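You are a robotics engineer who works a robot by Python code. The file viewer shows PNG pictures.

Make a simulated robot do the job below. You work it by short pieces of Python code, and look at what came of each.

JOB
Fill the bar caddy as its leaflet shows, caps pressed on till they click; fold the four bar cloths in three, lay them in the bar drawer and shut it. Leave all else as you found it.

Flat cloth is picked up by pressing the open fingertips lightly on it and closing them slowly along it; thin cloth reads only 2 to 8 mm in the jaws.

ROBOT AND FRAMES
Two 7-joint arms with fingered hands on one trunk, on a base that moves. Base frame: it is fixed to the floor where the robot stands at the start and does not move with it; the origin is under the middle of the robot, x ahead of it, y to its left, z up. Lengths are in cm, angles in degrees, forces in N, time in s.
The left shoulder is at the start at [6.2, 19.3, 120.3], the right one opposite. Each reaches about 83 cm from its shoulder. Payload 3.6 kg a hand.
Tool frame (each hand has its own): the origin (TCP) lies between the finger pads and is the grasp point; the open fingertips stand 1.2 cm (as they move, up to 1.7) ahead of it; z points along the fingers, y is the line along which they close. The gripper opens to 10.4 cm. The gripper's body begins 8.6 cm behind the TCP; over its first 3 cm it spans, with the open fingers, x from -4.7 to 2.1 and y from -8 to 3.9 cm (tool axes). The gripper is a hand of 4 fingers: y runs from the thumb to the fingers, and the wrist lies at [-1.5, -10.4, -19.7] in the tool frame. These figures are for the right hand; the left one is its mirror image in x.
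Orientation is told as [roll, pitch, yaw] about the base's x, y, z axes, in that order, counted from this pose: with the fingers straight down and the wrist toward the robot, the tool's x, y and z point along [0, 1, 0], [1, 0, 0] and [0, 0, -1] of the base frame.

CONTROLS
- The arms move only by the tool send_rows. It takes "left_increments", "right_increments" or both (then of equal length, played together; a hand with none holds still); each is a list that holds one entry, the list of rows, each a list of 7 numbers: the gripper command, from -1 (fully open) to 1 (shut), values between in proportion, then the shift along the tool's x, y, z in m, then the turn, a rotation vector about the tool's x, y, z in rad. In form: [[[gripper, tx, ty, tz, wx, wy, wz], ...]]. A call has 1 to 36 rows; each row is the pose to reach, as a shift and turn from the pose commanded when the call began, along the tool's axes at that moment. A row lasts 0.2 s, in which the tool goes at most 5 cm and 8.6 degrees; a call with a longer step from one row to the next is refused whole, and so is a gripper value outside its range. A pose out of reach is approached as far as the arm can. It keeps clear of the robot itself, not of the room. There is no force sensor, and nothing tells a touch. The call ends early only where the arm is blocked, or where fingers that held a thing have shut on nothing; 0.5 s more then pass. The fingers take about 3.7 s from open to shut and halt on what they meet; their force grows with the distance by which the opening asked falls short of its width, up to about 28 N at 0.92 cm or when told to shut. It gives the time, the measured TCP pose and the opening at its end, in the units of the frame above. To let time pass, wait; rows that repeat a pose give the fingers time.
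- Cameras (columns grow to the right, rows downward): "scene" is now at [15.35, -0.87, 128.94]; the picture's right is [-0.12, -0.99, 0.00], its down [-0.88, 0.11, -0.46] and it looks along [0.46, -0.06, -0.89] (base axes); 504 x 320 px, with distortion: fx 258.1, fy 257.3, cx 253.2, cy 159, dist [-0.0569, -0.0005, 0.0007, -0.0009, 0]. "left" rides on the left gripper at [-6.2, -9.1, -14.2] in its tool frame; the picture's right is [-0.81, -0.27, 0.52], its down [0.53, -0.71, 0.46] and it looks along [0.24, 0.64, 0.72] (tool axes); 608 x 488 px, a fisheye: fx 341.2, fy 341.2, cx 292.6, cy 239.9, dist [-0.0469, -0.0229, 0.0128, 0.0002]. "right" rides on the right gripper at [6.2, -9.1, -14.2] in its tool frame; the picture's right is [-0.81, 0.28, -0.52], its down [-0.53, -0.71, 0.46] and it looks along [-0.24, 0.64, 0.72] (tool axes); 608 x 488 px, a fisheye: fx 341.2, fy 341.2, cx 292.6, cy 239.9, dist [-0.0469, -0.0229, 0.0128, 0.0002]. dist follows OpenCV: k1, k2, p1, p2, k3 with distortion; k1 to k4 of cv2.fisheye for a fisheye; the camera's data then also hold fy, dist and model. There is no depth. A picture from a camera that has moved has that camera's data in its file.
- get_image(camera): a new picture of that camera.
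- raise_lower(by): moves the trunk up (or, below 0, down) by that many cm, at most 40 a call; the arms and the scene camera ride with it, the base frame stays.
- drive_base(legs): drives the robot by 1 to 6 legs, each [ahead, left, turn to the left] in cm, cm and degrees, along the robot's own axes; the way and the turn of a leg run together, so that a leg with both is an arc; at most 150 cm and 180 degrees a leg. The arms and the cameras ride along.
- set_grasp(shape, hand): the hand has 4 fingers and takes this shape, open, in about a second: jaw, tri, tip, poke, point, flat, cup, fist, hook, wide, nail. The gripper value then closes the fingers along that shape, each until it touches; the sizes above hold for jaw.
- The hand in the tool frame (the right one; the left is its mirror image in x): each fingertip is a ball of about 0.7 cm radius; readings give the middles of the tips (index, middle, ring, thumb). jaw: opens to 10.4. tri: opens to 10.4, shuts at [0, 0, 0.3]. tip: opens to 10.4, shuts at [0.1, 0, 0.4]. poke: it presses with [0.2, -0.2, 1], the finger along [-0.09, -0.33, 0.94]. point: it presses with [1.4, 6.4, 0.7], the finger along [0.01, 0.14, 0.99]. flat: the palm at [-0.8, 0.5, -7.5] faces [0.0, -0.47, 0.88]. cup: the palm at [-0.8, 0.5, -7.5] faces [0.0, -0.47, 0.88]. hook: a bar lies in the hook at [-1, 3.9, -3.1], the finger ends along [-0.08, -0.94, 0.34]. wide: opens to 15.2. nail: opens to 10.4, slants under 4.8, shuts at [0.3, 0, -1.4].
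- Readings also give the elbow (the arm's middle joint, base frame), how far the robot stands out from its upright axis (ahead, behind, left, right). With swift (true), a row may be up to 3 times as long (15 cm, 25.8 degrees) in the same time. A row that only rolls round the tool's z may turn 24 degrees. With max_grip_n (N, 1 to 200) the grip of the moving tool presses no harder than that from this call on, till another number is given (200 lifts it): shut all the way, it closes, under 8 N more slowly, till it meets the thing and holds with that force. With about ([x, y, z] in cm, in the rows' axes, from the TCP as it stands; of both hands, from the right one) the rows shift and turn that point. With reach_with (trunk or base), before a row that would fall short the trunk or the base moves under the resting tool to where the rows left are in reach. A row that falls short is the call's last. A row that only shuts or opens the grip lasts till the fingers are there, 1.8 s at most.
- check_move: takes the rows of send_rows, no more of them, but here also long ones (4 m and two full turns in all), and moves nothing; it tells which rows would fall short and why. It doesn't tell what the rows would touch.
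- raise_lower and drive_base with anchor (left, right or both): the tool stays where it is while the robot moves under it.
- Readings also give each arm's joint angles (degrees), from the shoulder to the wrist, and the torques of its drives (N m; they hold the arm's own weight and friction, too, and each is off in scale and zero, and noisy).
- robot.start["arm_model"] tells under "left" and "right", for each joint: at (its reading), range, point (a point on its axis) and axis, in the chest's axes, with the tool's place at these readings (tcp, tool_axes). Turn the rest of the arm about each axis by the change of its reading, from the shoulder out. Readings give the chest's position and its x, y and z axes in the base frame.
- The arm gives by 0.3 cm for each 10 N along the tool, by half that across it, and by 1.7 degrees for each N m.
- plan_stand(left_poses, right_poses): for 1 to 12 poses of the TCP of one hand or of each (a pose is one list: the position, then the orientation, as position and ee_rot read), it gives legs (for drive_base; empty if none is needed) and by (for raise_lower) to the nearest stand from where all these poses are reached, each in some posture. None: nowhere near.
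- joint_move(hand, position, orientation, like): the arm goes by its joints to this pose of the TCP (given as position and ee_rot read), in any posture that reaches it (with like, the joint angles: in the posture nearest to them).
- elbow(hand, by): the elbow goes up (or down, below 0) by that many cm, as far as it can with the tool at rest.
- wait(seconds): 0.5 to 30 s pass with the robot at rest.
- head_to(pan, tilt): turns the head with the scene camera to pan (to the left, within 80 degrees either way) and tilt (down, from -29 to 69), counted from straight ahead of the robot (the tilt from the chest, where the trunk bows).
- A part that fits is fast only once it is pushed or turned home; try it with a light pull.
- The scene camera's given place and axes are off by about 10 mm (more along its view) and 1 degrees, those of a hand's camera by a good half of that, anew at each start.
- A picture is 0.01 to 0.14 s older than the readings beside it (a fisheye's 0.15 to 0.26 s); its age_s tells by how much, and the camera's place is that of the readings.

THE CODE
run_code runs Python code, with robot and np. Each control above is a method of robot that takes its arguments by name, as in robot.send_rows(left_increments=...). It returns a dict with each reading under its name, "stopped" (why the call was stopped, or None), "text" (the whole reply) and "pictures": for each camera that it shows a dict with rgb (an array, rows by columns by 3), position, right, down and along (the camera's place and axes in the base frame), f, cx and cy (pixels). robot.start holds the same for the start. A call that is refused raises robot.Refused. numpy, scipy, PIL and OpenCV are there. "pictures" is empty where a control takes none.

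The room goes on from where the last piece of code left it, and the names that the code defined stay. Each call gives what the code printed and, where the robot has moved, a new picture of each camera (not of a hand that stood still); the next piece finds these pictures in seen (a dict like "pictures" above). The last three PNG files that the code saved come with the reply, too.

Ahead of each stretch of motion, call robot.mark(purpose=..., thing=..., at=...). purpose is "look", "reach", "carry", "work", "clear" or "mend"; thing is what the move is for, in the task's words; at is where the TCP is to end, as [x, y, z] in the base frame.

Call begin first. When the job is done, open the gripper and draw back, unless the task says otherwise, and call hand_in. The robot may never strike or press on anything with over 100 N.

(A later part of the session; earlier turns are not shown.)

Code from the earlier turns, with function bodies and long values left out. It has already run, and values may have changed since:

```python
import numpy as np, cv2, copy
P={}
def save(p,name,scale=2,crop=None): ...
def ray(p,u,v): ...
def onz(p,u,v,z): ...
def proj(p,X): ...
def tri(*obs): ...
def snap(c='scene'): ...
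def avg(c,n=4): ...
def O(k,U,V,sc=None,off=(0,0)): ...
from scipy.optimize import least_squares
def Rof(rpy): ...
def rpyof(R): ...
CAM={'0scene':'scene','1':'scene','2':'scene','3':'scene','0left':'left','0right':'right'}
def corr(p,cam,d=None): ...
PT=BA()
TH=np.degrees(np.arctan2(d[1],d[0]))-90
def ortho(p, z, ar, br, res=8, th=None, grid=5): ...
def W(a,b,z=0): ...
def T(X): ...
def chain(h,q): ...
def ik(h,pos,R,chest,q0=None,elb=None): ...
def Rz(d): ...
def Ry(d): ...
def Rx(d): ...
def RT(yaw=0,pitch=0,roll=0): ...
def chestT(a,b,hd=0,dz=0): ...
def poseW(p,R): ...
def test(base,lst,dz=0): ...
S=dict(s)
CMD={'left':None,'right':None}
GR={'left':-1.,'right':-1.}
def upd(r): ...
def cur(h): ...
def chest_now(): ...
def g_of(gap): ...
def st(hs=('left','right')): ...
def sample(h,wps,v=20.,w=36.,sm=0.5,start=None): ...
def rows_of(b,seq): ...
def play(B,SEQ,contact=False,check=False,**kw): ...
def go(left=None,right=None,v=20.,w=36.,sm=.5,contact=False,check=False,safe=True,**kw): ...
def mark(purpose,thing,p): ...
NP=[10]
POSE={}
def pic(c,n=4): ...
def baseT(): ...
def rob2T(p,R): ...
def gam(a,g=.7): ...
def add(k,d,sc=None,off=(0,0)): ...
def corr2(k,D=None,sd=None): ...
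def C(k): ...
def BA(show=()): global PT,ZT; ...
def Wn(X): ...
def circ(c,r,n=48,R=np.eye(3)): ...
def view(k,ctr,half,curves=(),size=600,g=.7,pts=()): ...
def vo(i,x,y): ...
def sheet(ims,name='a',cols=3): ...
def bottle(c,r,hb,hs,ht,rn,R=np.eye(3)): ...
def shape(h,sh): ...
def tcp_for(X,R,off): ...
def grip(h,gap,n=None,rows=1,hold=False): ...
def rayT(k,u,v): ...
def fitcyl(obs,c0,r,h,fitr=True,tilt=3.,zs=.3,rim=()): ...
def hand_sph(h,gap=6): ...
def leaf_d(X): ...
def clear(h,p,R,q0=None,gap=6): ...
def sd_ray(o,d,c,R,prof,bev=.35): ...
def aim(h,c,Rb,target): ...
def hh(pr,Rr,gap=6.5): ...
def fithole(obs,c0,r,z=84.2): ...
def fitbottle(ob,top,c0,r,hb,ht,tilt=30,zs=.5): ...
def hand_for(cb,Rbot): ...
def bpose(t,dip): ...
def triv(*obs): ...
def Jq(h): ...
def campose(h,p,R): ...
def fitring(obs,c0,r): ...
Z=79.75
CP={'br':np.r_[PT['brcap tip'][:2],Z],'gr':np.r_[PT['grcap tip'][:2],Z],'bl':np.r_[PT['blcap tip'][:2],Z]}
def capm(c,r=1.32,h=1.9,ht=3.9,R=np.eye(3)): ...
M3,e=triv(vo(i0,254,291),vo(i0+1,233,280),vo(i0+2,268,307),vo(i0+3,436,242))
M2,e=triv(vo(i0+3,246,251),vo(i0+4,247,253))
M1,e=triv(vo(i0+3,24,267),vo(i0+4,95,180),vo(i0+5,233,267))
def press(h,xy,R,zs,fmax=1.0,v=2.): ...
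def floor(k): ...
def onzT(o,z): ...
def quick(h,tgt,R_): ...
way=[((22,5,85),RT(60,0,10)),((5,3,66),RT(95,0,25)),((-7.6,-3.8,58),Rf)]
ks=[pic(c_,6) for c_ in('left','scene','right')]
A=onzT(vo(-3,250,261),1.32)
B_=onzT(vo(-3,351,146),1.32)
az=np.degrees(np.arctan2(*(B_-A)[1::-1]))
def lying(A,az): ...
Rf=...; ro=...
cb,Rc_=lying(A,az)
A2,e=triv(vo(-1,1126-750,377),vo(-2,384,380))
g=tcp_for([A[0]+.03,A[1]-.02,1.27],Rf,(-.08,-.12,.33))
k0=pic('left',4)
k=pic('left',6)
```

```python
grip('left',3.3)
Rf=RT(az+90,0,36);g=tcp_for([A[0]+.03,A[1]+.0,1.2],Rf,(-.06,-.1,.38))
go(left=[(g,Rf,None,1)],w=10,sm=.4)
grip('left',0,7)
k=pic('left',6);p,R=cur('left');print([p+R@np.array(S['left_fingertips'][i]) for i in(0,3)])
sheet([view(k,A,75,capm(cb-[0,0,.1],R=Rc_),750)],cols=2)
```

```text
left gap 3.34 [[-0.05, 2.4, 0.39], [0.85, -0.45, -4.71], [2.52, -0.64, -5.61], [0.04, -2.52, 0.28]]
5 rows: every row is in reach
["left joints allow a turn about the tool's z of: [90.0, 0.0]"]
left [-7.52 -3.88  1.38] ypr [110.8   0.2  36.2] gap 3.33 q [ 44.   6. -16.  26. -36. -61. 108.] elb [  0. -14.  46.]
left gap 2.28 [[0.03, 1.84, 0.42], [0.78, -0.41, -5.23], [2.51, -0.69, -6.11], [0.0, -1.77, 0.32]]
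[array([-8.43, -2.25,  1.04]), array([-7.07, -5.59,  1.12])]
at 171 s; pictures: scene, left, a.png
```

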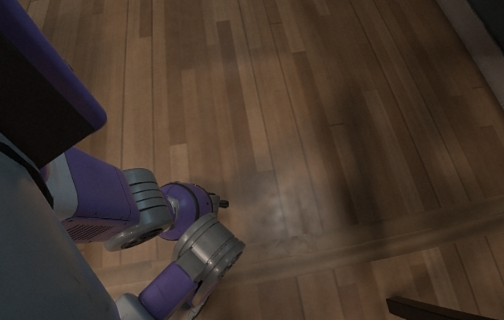

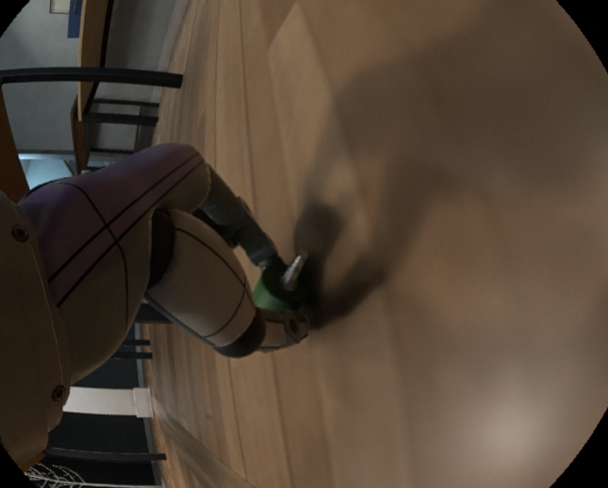

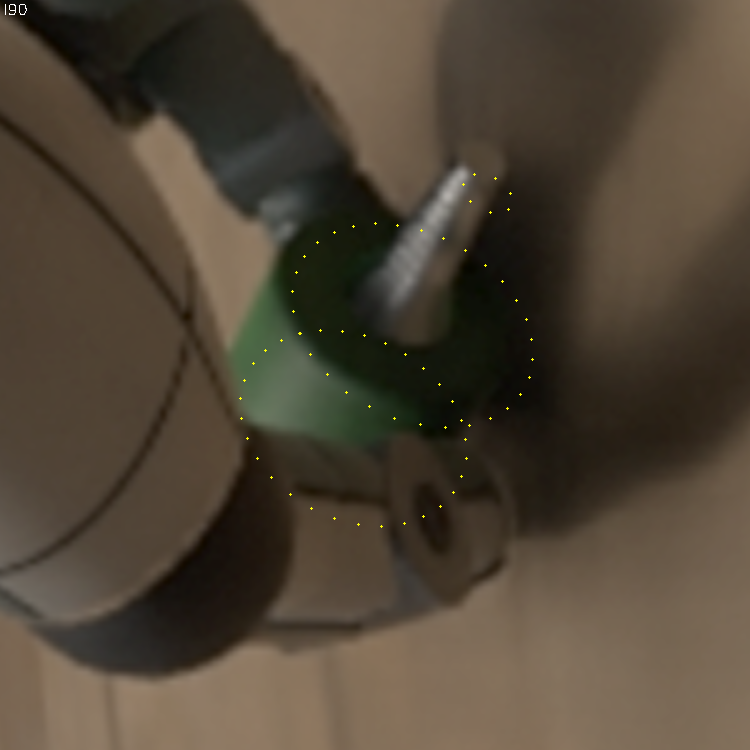

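```python
p,R=cur('left')
go(left=[(p+[0,0,3],R,None,6),(p+[1,1,16],R,None,14)],sm=.5)
k1=pic('left',4);print(S['left_fingertips'])
upd(robot.raise_lower(by=40));print(S['trunk travel left (down, up)'],chest_now()[0]);st()
k2=pic('left',4);print(S['left_fingertips'])
sheet([view(k_,(285,290),60,[],500,g=.55) for k_ in(k,k1,k2)])
```

```text
10 rows: every row is in reach
["left joints allow a turn about the tool's z of: [280.0, -70.0]"]
left [-6.54 -2.86 17.38] ypr [110.9   0.1  36.2] gap 2.27 q [ 15.  17. -10.  97. -28. -96.  85.] elb [-15. -18.  51.]
[[0.03, 1.84, 0.42], [0.81, -0.29, -5.91], [2.47, -0.52, -6.49], [0.0, -1.77, 0.32]]
[-40.0, 13.6] [  3.26 -39.04 117.57]
left [-6.55 -2.86 57.23] ypr [110.9  -0.1  36.1] gap 2.27 q [  9.  -1.   7.  90. -46. -89.  64.] elb [-12. -27.  86.]
right [ 40.85 -61.4   86.56] ypr [67.5 -0.1 30.4] gap 5.9 q [-10.  42.  53. 107. 103. -97. -36.] elb [ 19. -79.  98.]
[[0.03, 1.84, 0.42], [0.81, -0.29, -5.91], [2.47, -0.52, -6.49], [0.0, -1.77, 0.32]]
at 179 s; pictures: scene, right, left, a.png
```

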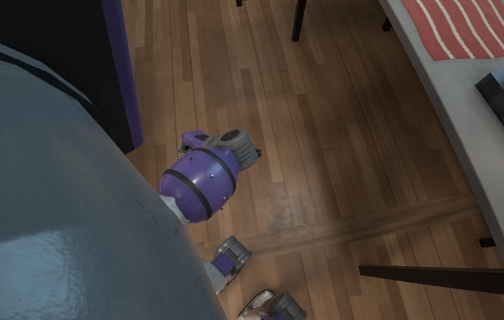

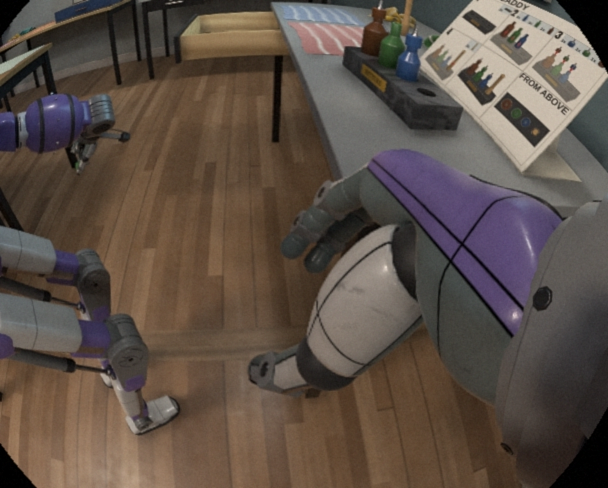

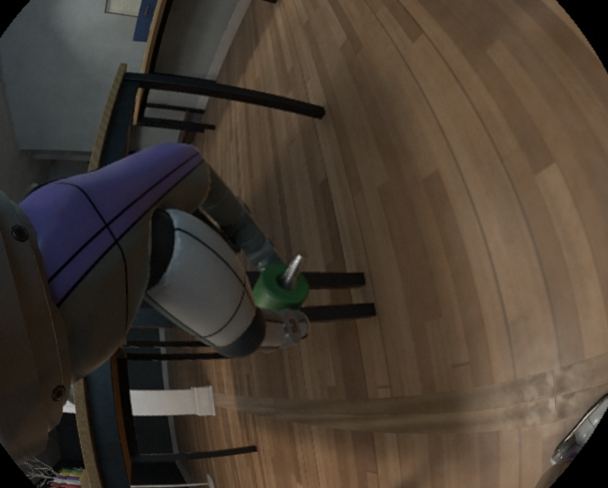

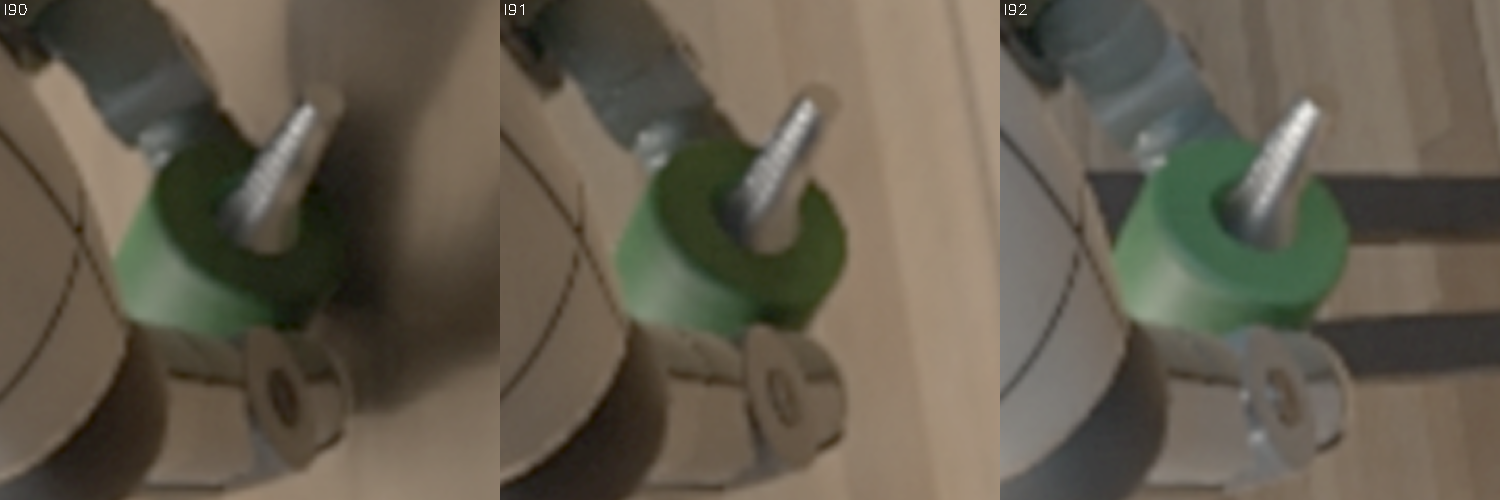

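```python
mark('mend','green cap',(84,18,81))
way=[rob2T((30,34,68),RT(65,0,10)),rob2T((45,26,86),RT(52,0,-30)),rob2T((52,22,94.5),RT(45,0,-54))]
go(left=way,sm=.7)
upd(robot.raise_lower(by=3.5))
r=upd(robot.drive_base(legs=[[39.2,29.6,-35.2]]));print(baseT(),S['stands out'],chest_now()[0]);st()
upd(robot.head_to(pan=0,tilt=50))
ks=[pic(c_,6) for c_ in('left','scene','right')];print(ks,S['left_fingertips'])
sheet([view(ks[0],(285,290),60,[],750,g=.6),view(ks[1],cur('left')[0],35,[],750)],cols=2)
```

```text
18 rows: every row is in reach
["left joints allow a turn about the tool's z of: [350.0, -50.0]"]
left off by [-0.07  0.25  0.2 ]
left [28.68  6.48 94.7 ] ypr [ 80.2   0.3 -54.3] gap 2.27 q [ 30.  14.  10. 133.  19. -73.  68.] elb [ -8. -13.  87.]
(array([26.93, -2.74]), np.float64(-0.11989846946493543)) [55.0, 26.0, 33.0, 61.0] [ 31.38  -2.98 121.27]
left [79.34 19.52 98.21] ypr [ 44.9   0.2 -54.3] gap 2.16 q [ 29.   8.  13. 131.  18. -74.  60.] elb [38. 21. 90.]
right [ 50.08 -42.93  90.11] ypr [32.1  0.  30.1] gap 5.9 q [-11.  42.  51. 106. 101. -98. -36.] elb [ 22. -45. 102.]
['l93', 's94', 'r95'] [[-0.14, 1.69, 0.39], [0.81, -0.29, -5.91], [2.47, -0.52, -6.49], [-0.12, -1.81, 0.32]]
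at 189 s; pictures: scene, right, left, a.png
```

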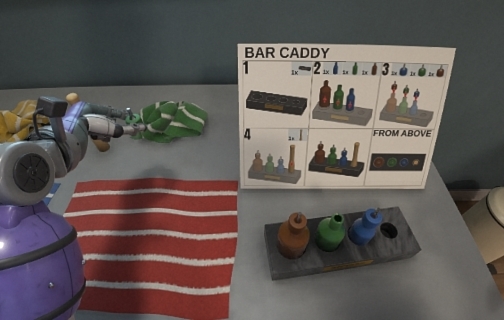

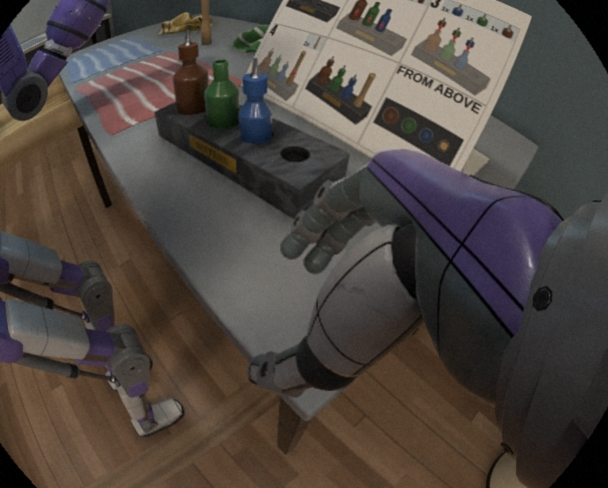

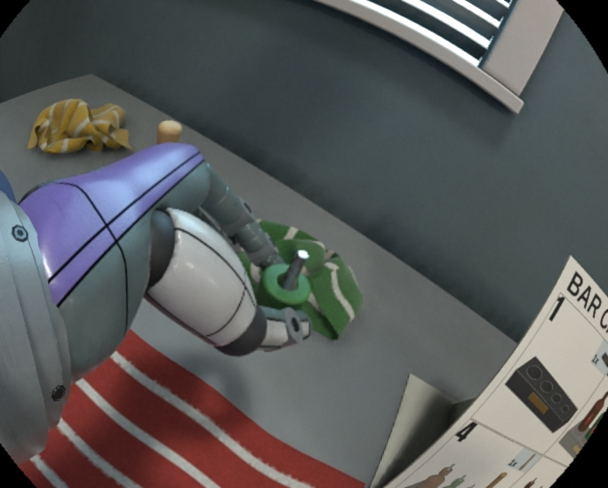

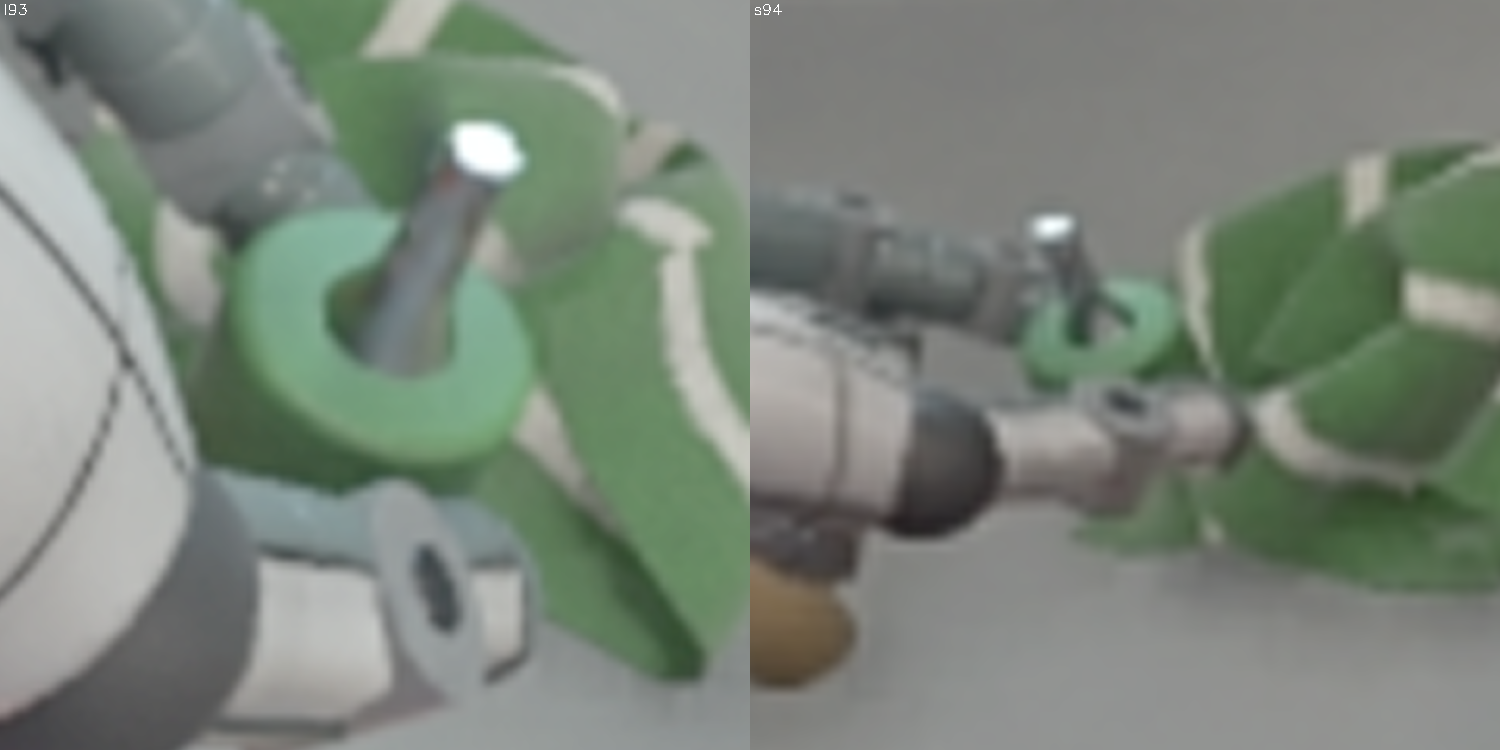

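```python
ORG=np.zeros(3);FR={k:(TH,ORG.copy()) for k in P}
def W(a,b,z=0): return Rz(TH)@np.array([a,b,z],float)+ORG
def T(X): return Rz(-TH)@(np.array(X,float)-ORG)
def Wn(X): return np.atleast_2d(X)@Rz(TH).T+ORG
def C(k):
    q=corr2(k)
    if k in FR:
        th,og=FR[k];M=Rz(TH-th);q['position']=M@(q['position']-og)+ORG
        for n in('right','down','along'):q[n]=M@q[n]
    return q
def rayT(k,u,v):
    o,d=ray(C(k),u,v);return T(o),Rz(-TH)@d
def chest_now(): return T(np.array(S['chest position'])),Rz(-TH)@np.array(S['chest axes']).T
def baseT():
    x,y,hd=S['robot x, y, heading'];return T([x,y,0])[:2],hd-TH
def pic(c,n=4):
    k=f'{c[0]}{NP[0]}';NP[0]+=1
    P[k]=avg(c,n);CAM[k]=c;POSE[k]={h:cur(h) for h in('left','right')};FR[k]=(TH,ORG.copy());return k
def ortho(k,z,ar,br,res=8,grid=5,g=.8):
    p=C(k)
    A=np.arange(ar[1],ar[0],-1/res);B=np.arange(br[1],br[0],-1/res)
    AA,BB=np.meshgrid(A,B,indexing='ij');X=Wn(np.stack([AA,BB,np.full_like(AA,z)],-1).reshape(-1,3))
    Xc=X-p['position'];c=np.stack([Xc@p['right'],Xc@p['down'],Xc@p['along']],1)
    if p['model']=='fisheye': uv=proj(p,X);bad=c[:,2]<0.2*np.linalg.norm(c,axis=1)
    else:
        x=c[:,0]/c[:,2];y=c[:,1]/c[:,2];r2=x*x+y*y;k_=p['dist'];f=1+k_[0]*r2+k_[1]*r2**2
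        uv=np.stack([p['cx']+p['f']*(x*f+2*k_[2]*x*y+k_[3]*(r2+2*x*x)),p['cy']+p['fy']*(y*f+k_[2]*(r2+2*y*y)+2*k_[3]*x*y)],1);bad=(c[:,2]<=0)|(r2>2.2)
    uv[bad]=-10;uv=uv.reshape(len(A),len(B),2).astype(np.float32)
    im=cv2.remap(gam(p['rgb'],g),uv[...,0],uv[...,1],cv2.INTER_CUBIC)
    if grid:
        ov=im.copy();ra=range(int(np.ceil(ar[0]/grid))*grid,int(ar[1])+1,grid);rb=range(int(np.ceil(br[0]/grid))*grid,int(br[1])+1,grid)
        for a in ra: y=int(round((ar[1]-a)*res));cv2.line(ov,(0,y),(len(B),y),(255,255,255),1)
        for b in rb: x=int(round((br[1]-b)*res));cv2.line(ov,(x,0),(x,len(A)),(255,255,255),1)
        im=cv2.addWeighted(im,.8,ov,.2,0)
        for a in ra: cv2.putText(im,str(a),(2,int(round((ar[1]-a)*res))-2),0,.45,(255,255,0),1)
        for b in rb: cv2.putText(im,str(b),(int(round((br[1]-b)*res))+2,12),0,.45,(0,255,255),1)
    return im
def register(knew,kref,pts,apply=True):
    "pts: table-frame points seen in both; flow from kref, fit the frame's shift and turn"
    global TH,ORG
    pts=np.array(pts,float);u0=proj(C(kref),Wn(pts));u1=proj(C(knew),Wn(pts))
    G=[cv2.resize(cv2.cvtColor(P[k]['rgb'],cv2.COLOR_RGB2GRAY),None,fx=3,fy=3,interpolation=cv2.INTER_CUBIC) for k in(kref,knew)]
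    q,ok,er=cv2.calcOpticalFlowPyrLK(G[0],G[1],((u0+.5)*3-.5).astype(np.float32).reshape(-1,1,2),((u1+.5)*3-.5).astype(np.float32).reshape(-1,1,2),winSize=(41,41),maxLevel=2,flags=cv2.OPTFLOW_USE_INITIAL_FLOW)
    return reg_px(knew,pts,(q[:,0]+.5)/3-.5,apply)
def reg_px(knew,pts,uv,apply=True):
    global TH,ORG
    pts=np.array(pts,float);c0=pts.mean(0)*[1,1,0];cam=C(knew)
    f=lambda x:(proj(cam,Wn((pts-c0)@Rz(x[2]).T+c0+[x[0],x[1],0]))-uv).ravel()
    so=least_squares(f,np.zeros(3),loss='soft_l1',f_scale=.4);x=so.x;print('shift',x,'res px',np.hypot(*so.fun.reshape(-1,2).T).round(1))
    if apply:
        old=(TH,ORG.copy());ORG=W(*(c0+[x[0],x[1],0]-Rz(x[2])@c0));TH=TH+x[2]
        for k in P:
            if FR[k][0]==old[0] and int('0'+''.join(ch for ch in k if ch.isdigit()))>=SINCE[0]: FR[k]=(TH,ORG.copy())
    return x
SINCE=[93]
names=['leaf TL','leaf TR','leaf BL','leaf BR','lx1','lx2','cFL','cFR','caddy NR top','h4','redFR','redNR','rr3']
register('s94','s67',[PT[n] for n in names]);print(TH,ORG,baseT());st()
```

```text
shift [-0.01 -0.   -0.04] res px [0.1 0.1 0.1 0.6 0.1 0.  0.2 0.2 0.2 0.1 0.1 0.1 0. ]
-22.519794697558744 [0.02 0.05 0.  ] (array([26.97, -2.74]), np.float64(-0.08020530244125723))
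left [79.4  19.59 98.18] ypr [ 44.9   0.3 -54.3] gap 2.16 q [ 29.   8.  13. 131.  18. -74.  60.] elb [38. 21. 90.]
right [ 50.17 -42.87  90.11] ypr [32.1  0.  30.1] gap 5.9 q [-11.  42.  51. 106. 101. -98. -36.] elb [ 22. -45. 102.]
at 189 s; pictures: none, as the robot has not moved
```

```python
tp,e1=triv(vo(-2,487,152),vo(-1,1052-750,228));tc,e2=triv(vo(-2,388,335),vo(-1,1098-750,328))
u=(tp-tc)/np.linalg.norm(tp-tc);p,R=cur('left');print(tp-p,tc-p,e1,e2,u,np.linalg.norm(tp-tc))
cbot=R.T@(tc-1.9*np.array([0,0,1.])-p);print(cbot)
Rn=RT(40,0,-52);t=tcp_for((84.5,19,Z+.12),Rn,cbot);print(t)
mark('mend','green cap',t)
go(left=[(t+[0,0,2],Rn,None,14),(t,Rn,None,2.5)],sm=.6)
k=pic('left',4)
sheet([view(k,(285,290),90,capm((84.5,19,Z)),750,g=.6),view(pic('scene'),t,30,capm((84.5,19,Z)),750)],cols=2)
```

```text
[-0.04  0.05  3.16] [-0.2  -0.02  1.16] [0.01, 0.01] [0.04, 0.04] [0.08 0.03 1.  ] 2.0087990567109317
[ 0.68 -0.15  0.32]
[84.72 18.97 80.6 ]
13 rows: every row is in reach
["left joints allow a turn about the tool's z of: [130.0, -180.0]"]
left off by [0.03 0.03 0.32]
left [84.75 19.   80.92] ypr [ 40.2  -0.3 -52.2] gap 2.3 q [ 27.  14.   2.  96.  23. -38.  54.] elb [37. 24. 90.]
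at 192 s; pictures: scene, left, a.png
```

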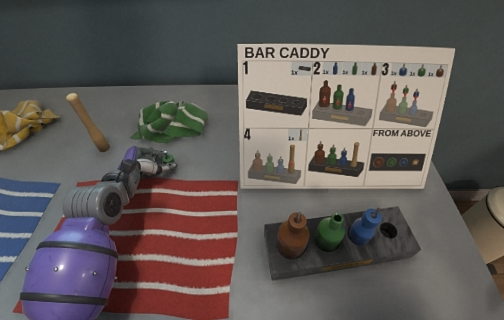

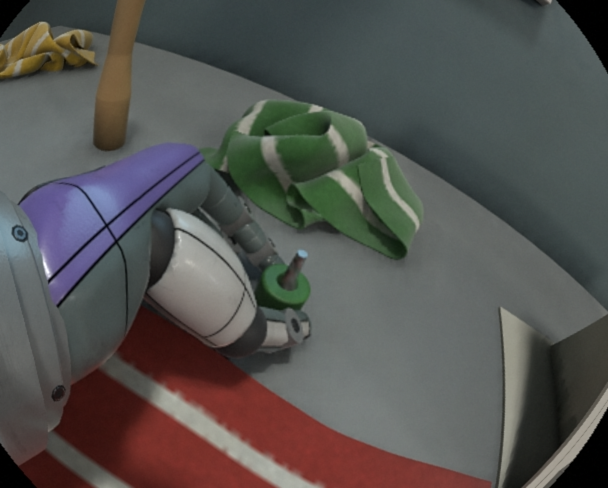

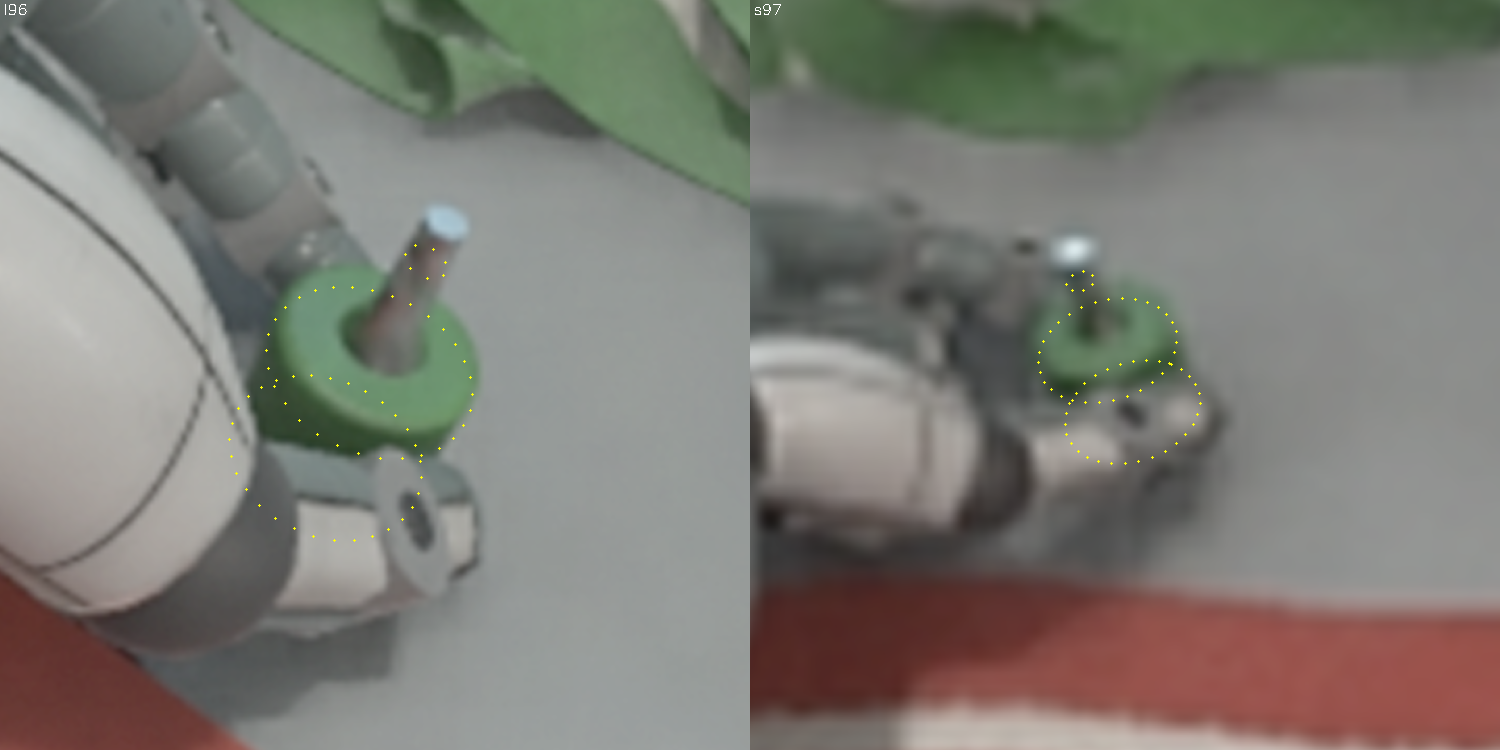

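```python
grip('left',4.6)
CMD['left']=(t,Rn)
go(left=[(t+[-.3,.3,4.5],Rn,6,10),((83.5,19.5,89),RT(5),8.5)],sm=.5)
shape('left','tri')
k=pic('left',6);k2=pic('scene',6)
sheet([view(k,(84.5,19,81.5),45,capm((84.5,19,Z)),750,g=.7),view(k2,(84.5,19,81.5),25,capm((84.5,19,Z)),750)],cols=2)
```

```text
left gap 3.8 [[-0.09, 2.34, 0.33], [0.87, -0.42, -5.34], [2.44, -0.72, -6.1], [-0.33, -2.24, 0.21]]
14 rows: every row is in reach
["left joints allow a turn about the tool's z of: [130.0, -150.0]"]
left [83.5  19.53 88.98] ypr [ 4.7  0.  -0.2] gap 8.63 q [ 53.  31. -22. 104.  22. -85.  30.] elb [49. 31. 98.]
[[-0.8, 5.76, 0.35], [0.87, 5.36, 0.38], [2.55, -0.7, -5.6], [0.05, -5.88, 0.2]]
at 198 s; pictures: scene, left, a.png
```

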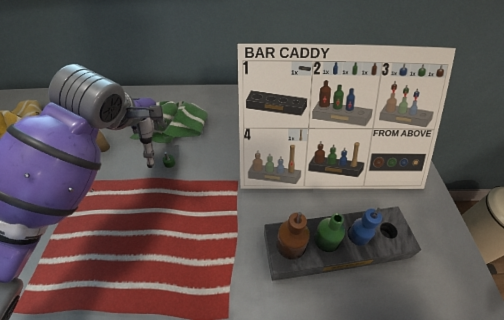

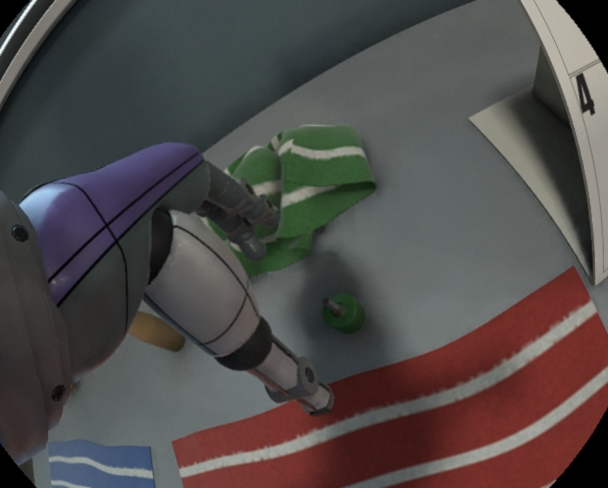

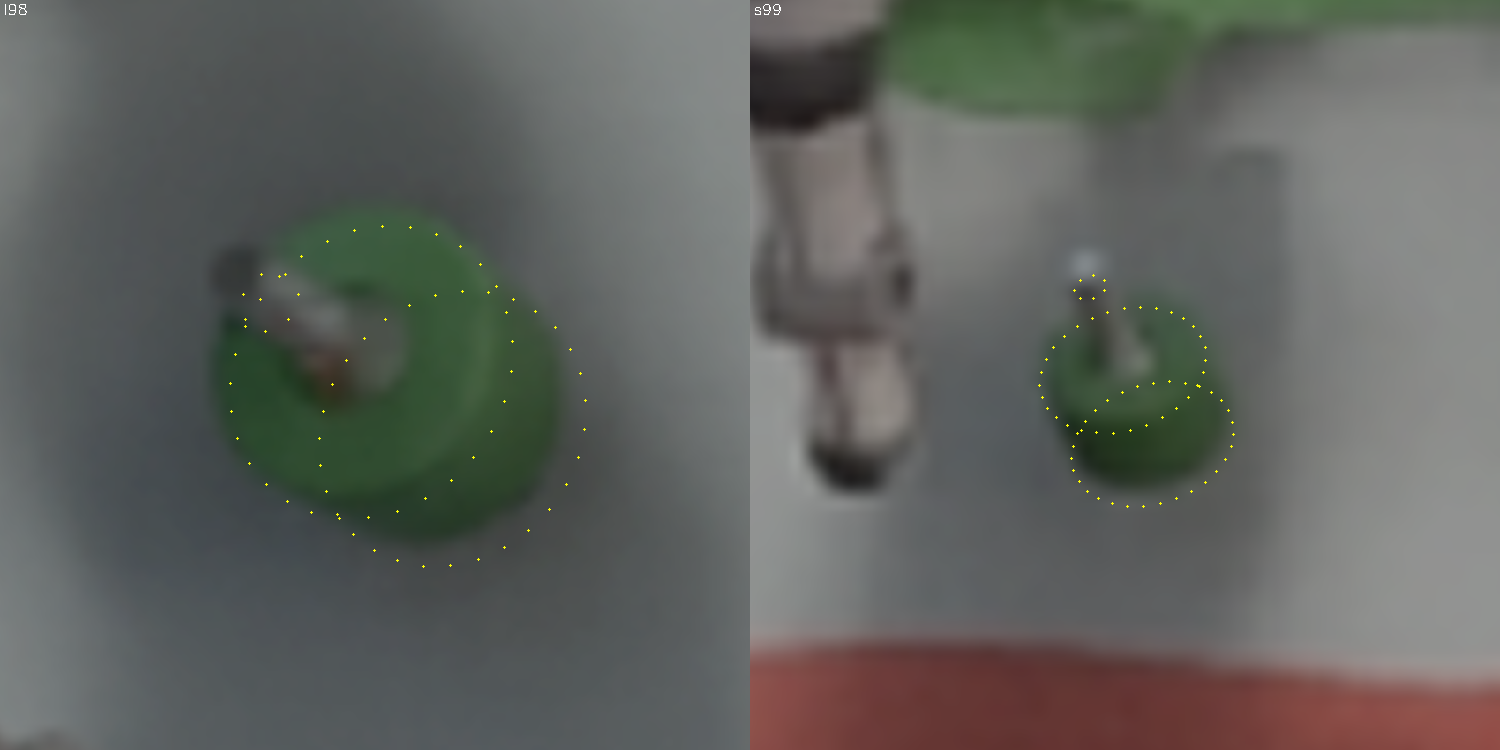

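```python
print(triv(vo(-2,352,351),vo(-1,1119-750,355)),triv(vo(-2,238,272),vo(-1,1087-750,266)))
cc=onzT(vo(-2,352,351),Z+1.95);print(cc)
CP['gr']=np.r_[cc[:2],Z];Rc=RT(3);g=tcp_for(CP['gr']+[0,0,1.5],Rc,(0.1,-.12,0))
mark('reach','green cap',g)
go(left=[(g+[0,0,3],Rc,5.2,12),(g+[0,0,.6],Rc,4.4,6),(g,Rc,4.3,2)],sm=.4,max_grip_n=10)
k=pic('left',4);p,R=cur('left');print(R.T@(CP['gr']-p))
sheet([view(k,g,80,capm(CP['gr']),750),view('l73',(288,299),80,capm(CP['br']),750)],cols=2)
```

```text
(array([84.65, 19.04, 81.83]), [0.01, 0.01]) (array([84.76, 19.08, 83.86]), [0.03, 0.03])
[84.71 19.07 81.7 ]
15 rows: every row is in reach
["left joints allow a turn about the tool's z of: [100.0, -120.0]"]
left [84.77 18.98 81.23] ypr [3.4 0.1 0.3] gap 4.3 q [ 50.  28. -25.  93.  18. -72.  28.] elb [48. 30. 96.]
[ 0.09 -0.05  1.48]
at 202 s; pictures: scene, left, a.png
```

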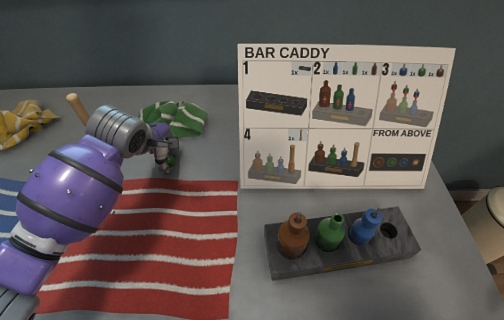

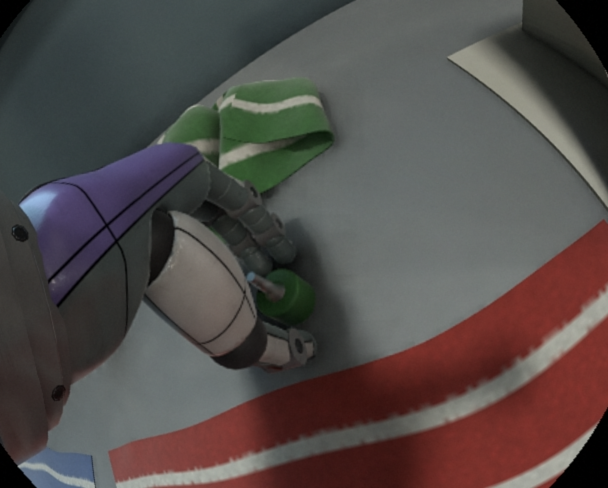

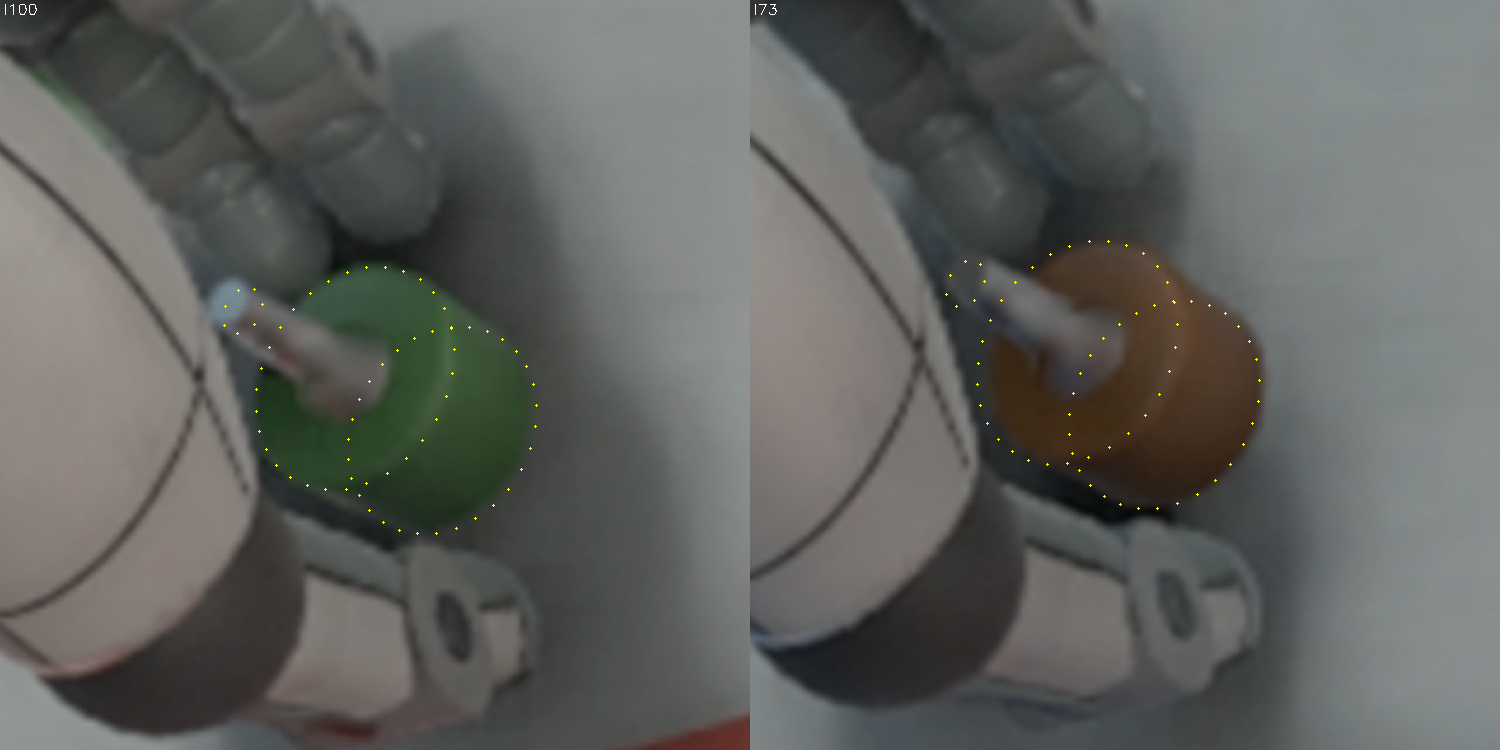

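```python
grip('left',0,10)
f=np.array(S['left_fingertips'])
if abs(f[0,1]-f[1,1])<.2:
    p,R=cur('left');offc=np.array([.03,-.08,p[2]-Z-.1])
    R2=RT(-20);t=tcp_for(M2+[0,0,.6],R2,offc)
    mark('carry','green cap',t-[0,0,2])
    go(left=[(p+[-.5,0,6],R,None,12),((76,8,97),RT(-8)),((69,-9,99.5),R2),(t+[1,0,3.2],R2),(t+[0,0,1],R2,None,10),(t,R2,None,3)],sm=.6)
    ks=[pic(c_,6) for c_ in('left','right')];print(ks,S['left_fingertips'])
    p,R=cur('left');b0=p+R@offc
    cs=capm(b0)+[circ(M2,.9,24),circ(M2-[0,0,2.1],.9,24)]
    sheet([view(ks[0],b0,75,cs,750),view(ks[1],b0,28,cs,750)],cols=2)
```

```text
left gap 2.0 [[-0.86, 1.53, 0.49], [0.89, 1.42, 0.38], [2.45, -0.7, -6.14], [-0.14, -1.89, 0.22]]
20 rows: every row is in reach
["left joints allow a turn about the tool's z of: [240.0, -90.0]"]
left [ 63.77 -15.02  94.66] ypr [-19.7   0.   -0.1] gap 1.93 q [  88.    6.  -82.  122.   31. -104.   80.] elb [ 61.  17. 107.]
['l101', 'r102'] [[-0.86, 1.53, 0.49], [0.89, 1.42, 0.38], [2.52, -0.43, -6.5], [0.1, -1.9, 0.29]]
at 208 s; pictures: scene, left, a.png
```

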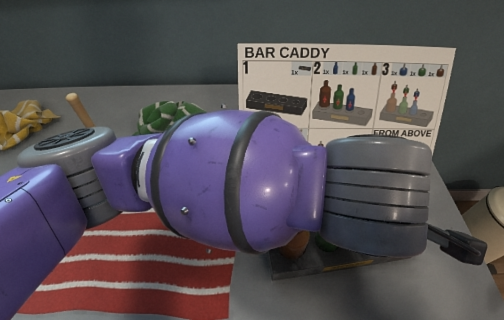

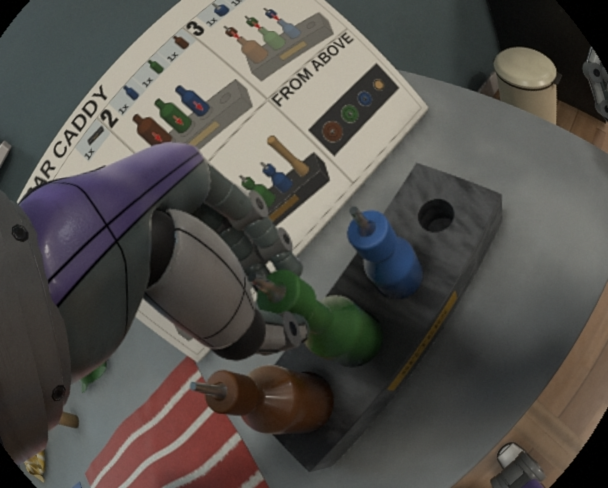

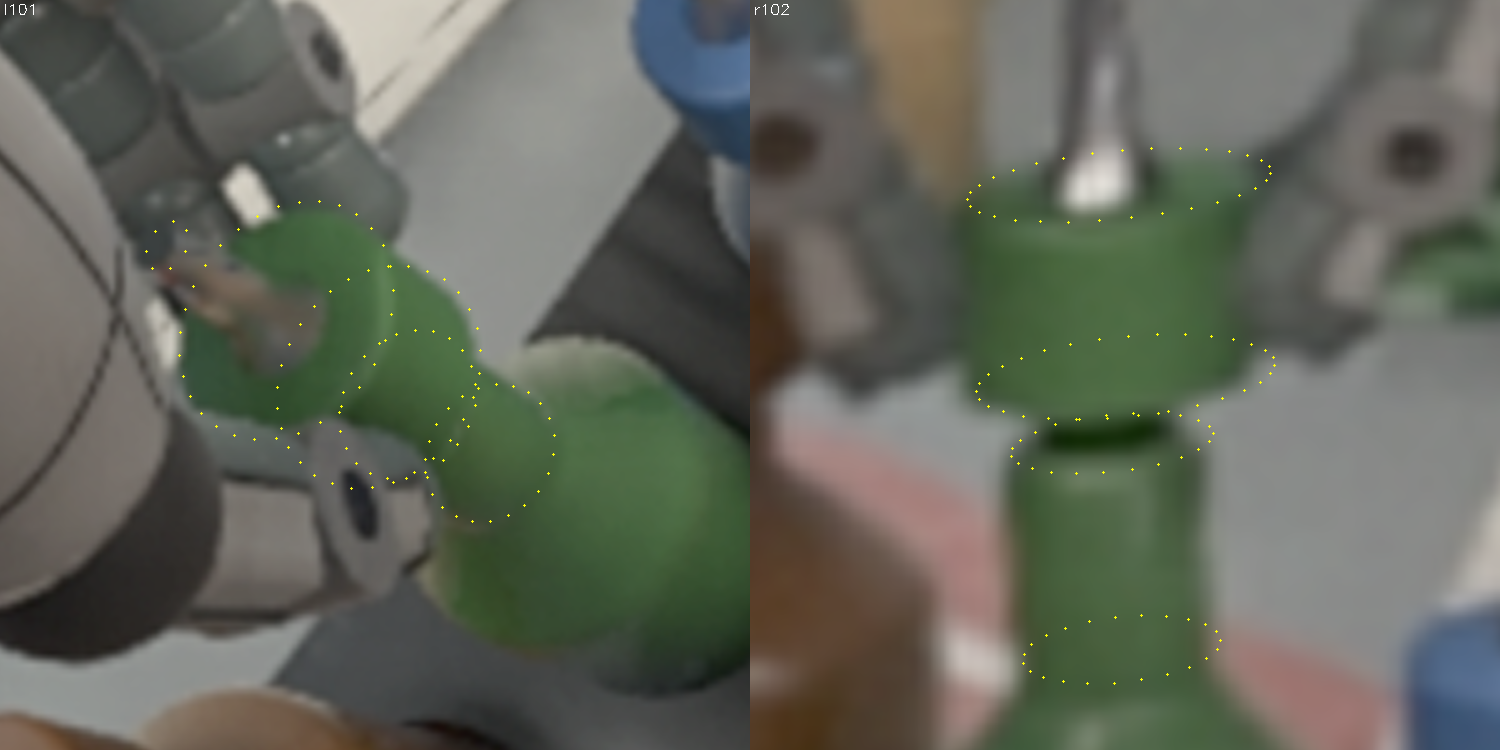

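```python
p,R=cur('left');xy=p[:2].copy()
mark('work','green cap',np.r_[xy,92.5])
go(left=[(np.r_[xy,93.15],R2,None,2.5)],sm=.2,contact=True,safe=False)
e=cur('left')[0]-CMD['left'][0];print(e,S['left_fingertips'])
if e[2]<.15:
    grip('left',0,28)
    press('left',xy,R2,[92.2,91.0],fmax=1.25)
    k1=pic('right',6)
    z=cur('left')[0][2]
    press('left',xy,R2,[z+.95],v=5)
    k2=pic('right',6)
    sheet([view(k1,M2-[0,0,1.5],48,[circ(M2,.9,24)],750),view(k2,M2-[0,0,1.5],48,[circ(M2,.9,24)],750)],cols=2)
```

```text
["left joints allow a turn about the tool's z of: [240.0, -90.0]"]
left [ 63.79 -14.97  93.15] ypr [-20.2   0.   -0.1] gap 2.04 q [  87.    7.  -83.  121.   29. -102.   79.] elb [ 61.  17. 106.]
[0.02 0.05 0.  ] [[-0.86, 1.53, 0.49], [0.93, 1.41, 0.26], [2.52, -0.43, -6.5], [-0.01, -1.91, 0.11]]
left gap 1.56 [[-1.14, 1.38, 0.5], [0.75, 1.32, 0.4], [2.52, -0.43, -6.5], [-0.12, -1.84, 0.17]]
["left joints allow a turn about the tool's z of: [240.0, -90.0]"]
cmd 92.20 z 92.41 err [-0.03  0.08  0.21] tq [2.31, -0.13, 0.25] gap 1.56 tipz [0.39, -0.08, -6.5, 0.29]
["left joints allow a turn about the tool's z of: [240.0, -90.0]"]
left off by [0.46 0.42 0.24]
cmd 91.00 z 91.24 err [0.46 0.42 0.24] tq [5.85, 1.1, 1.64] gap 0.82 tipz [0.14, -0.06, -6.5, -0.48]
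STOPPED: stopped in row 2 (left hand): the held thing left the tool; the commanded pose is now the measured one
["left joints allow a turn about the tool's z of: [240.0, -90.0]", 'stopped in row 2 (left hand): the held thing left the tool; the commanded pose is now the measured one']
Traceback (most recent call last):
  File "code84", line 10, in <module>
    press('left',xy,R2,[z+.95],v=5)
    ~~~~~^^^^^^^^^^^^^^^^^^^^^^^^^^
  File "code52", line 4, in press
    play(B,SEQ,contact=True);p=cur(h)[0];e=p-CMD[h][0]
                                             ~~~~~~^^^
TypeError: 'NoneType' object is not subscriptable
at 214 s; pictures: scene, left
```

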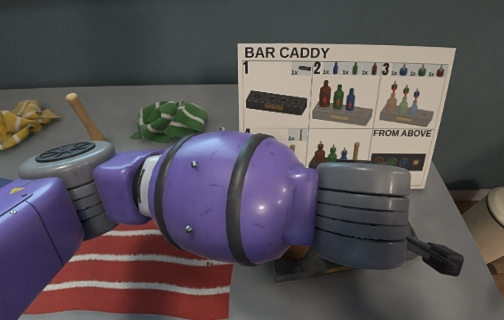

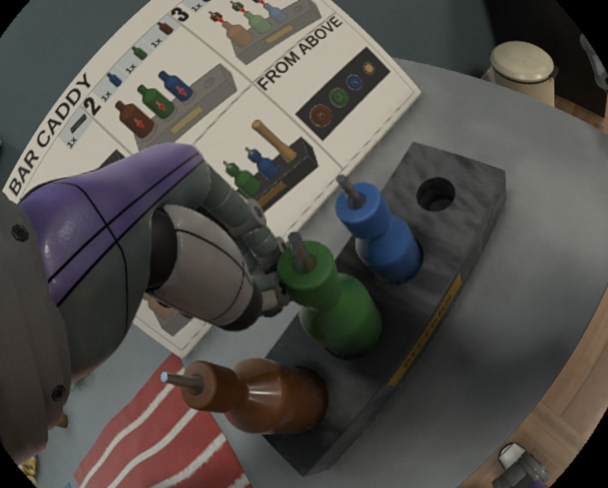

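```python
st();print(S['left_fingertips'],S['left_joint torques'])
ks=[pic(c_,6) for c_ in('left','right')]
cs=capm(M2-[0,0,1.6])+capm(M1-[0,0,1.6])+capm(M3-[0,0,1.6])+[circ(PT['h4']+[0,0,.15],1.55)]
sheet([view(ks[0],M2,150,cs,750),view(ks[1],M2,70,cs,750)],cols=2)
```

```text
left [ 63.76 -14.95  92.13] ypr [-20.2   0.   -0.2] gap 0.09 q [  85.    8.  -84.  121.   27. -101.   79.] elb [ 61.  18. 105.]
right [ 50.18 -42.87  90.13] ypr [32.1  0.  30.1] gap 5.9 q [-11.  42.  51. 106. 102. -98. -36.] elb [ 22. -45. 102.]
[[-0.48, 1.06, 0.35], [0.98, -0.1, 0.07], [2.46, -0.78, -5.88], [-0.18, 0.35, -0.06]] [13.75, -4.06, 9.4, 4.25, -0.42, 0.15, 0.14]
at 214 s; pictures: a.png
```

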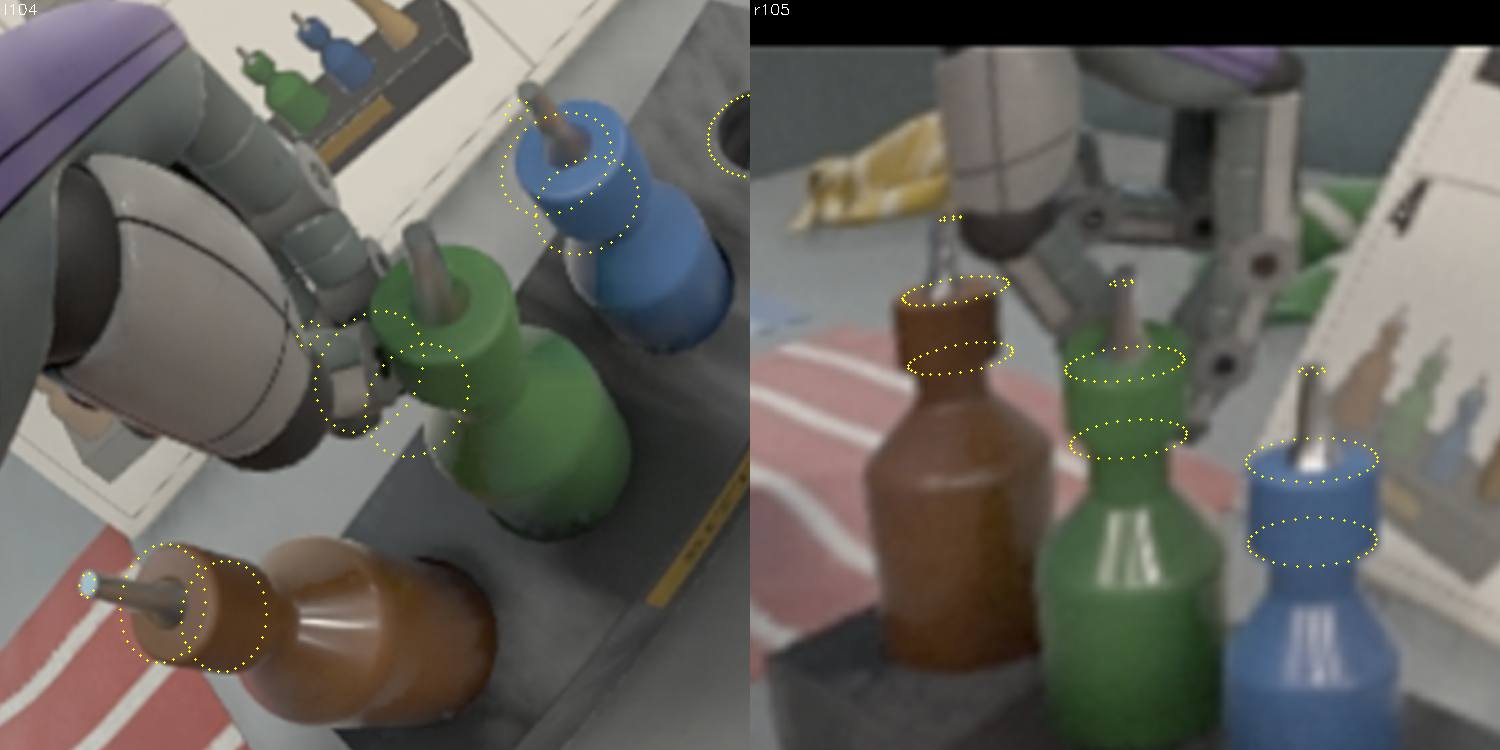

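```python
GR['left']=g_of(0);CMD['left']=None
p,R=cur('left');mark('mend','green cap',p+[1,1,5.5])
go(left=[(p+[.8,1.3,.2],R,0,2.5),(p+[1.2,1.4,3.5],R,1.5,5),(p+[1,1,5.5],R,4.4,6)],sm=.4,max_grip_n=10)
ks=[pic(c_,6) for c_ in('left','right')]
sheet([view(ks[0],M2,130,cs,750),view(ks[1],M2,70,cs,750)],cols=2)
```

```text
14 rows: every row is in reach
["left joints allow a turn about the tool's z of: [240.0, -90.0]"]
left [ 64.77 -14.01  97.6 ] ypr [-20.2   0.   -0.1] gap 4.21 q [  98.    9.  -83.  123.   40. -101.   84.] elb [ 63.  18. 112.]
at 217 s; pictures: scene, left, a.png
```

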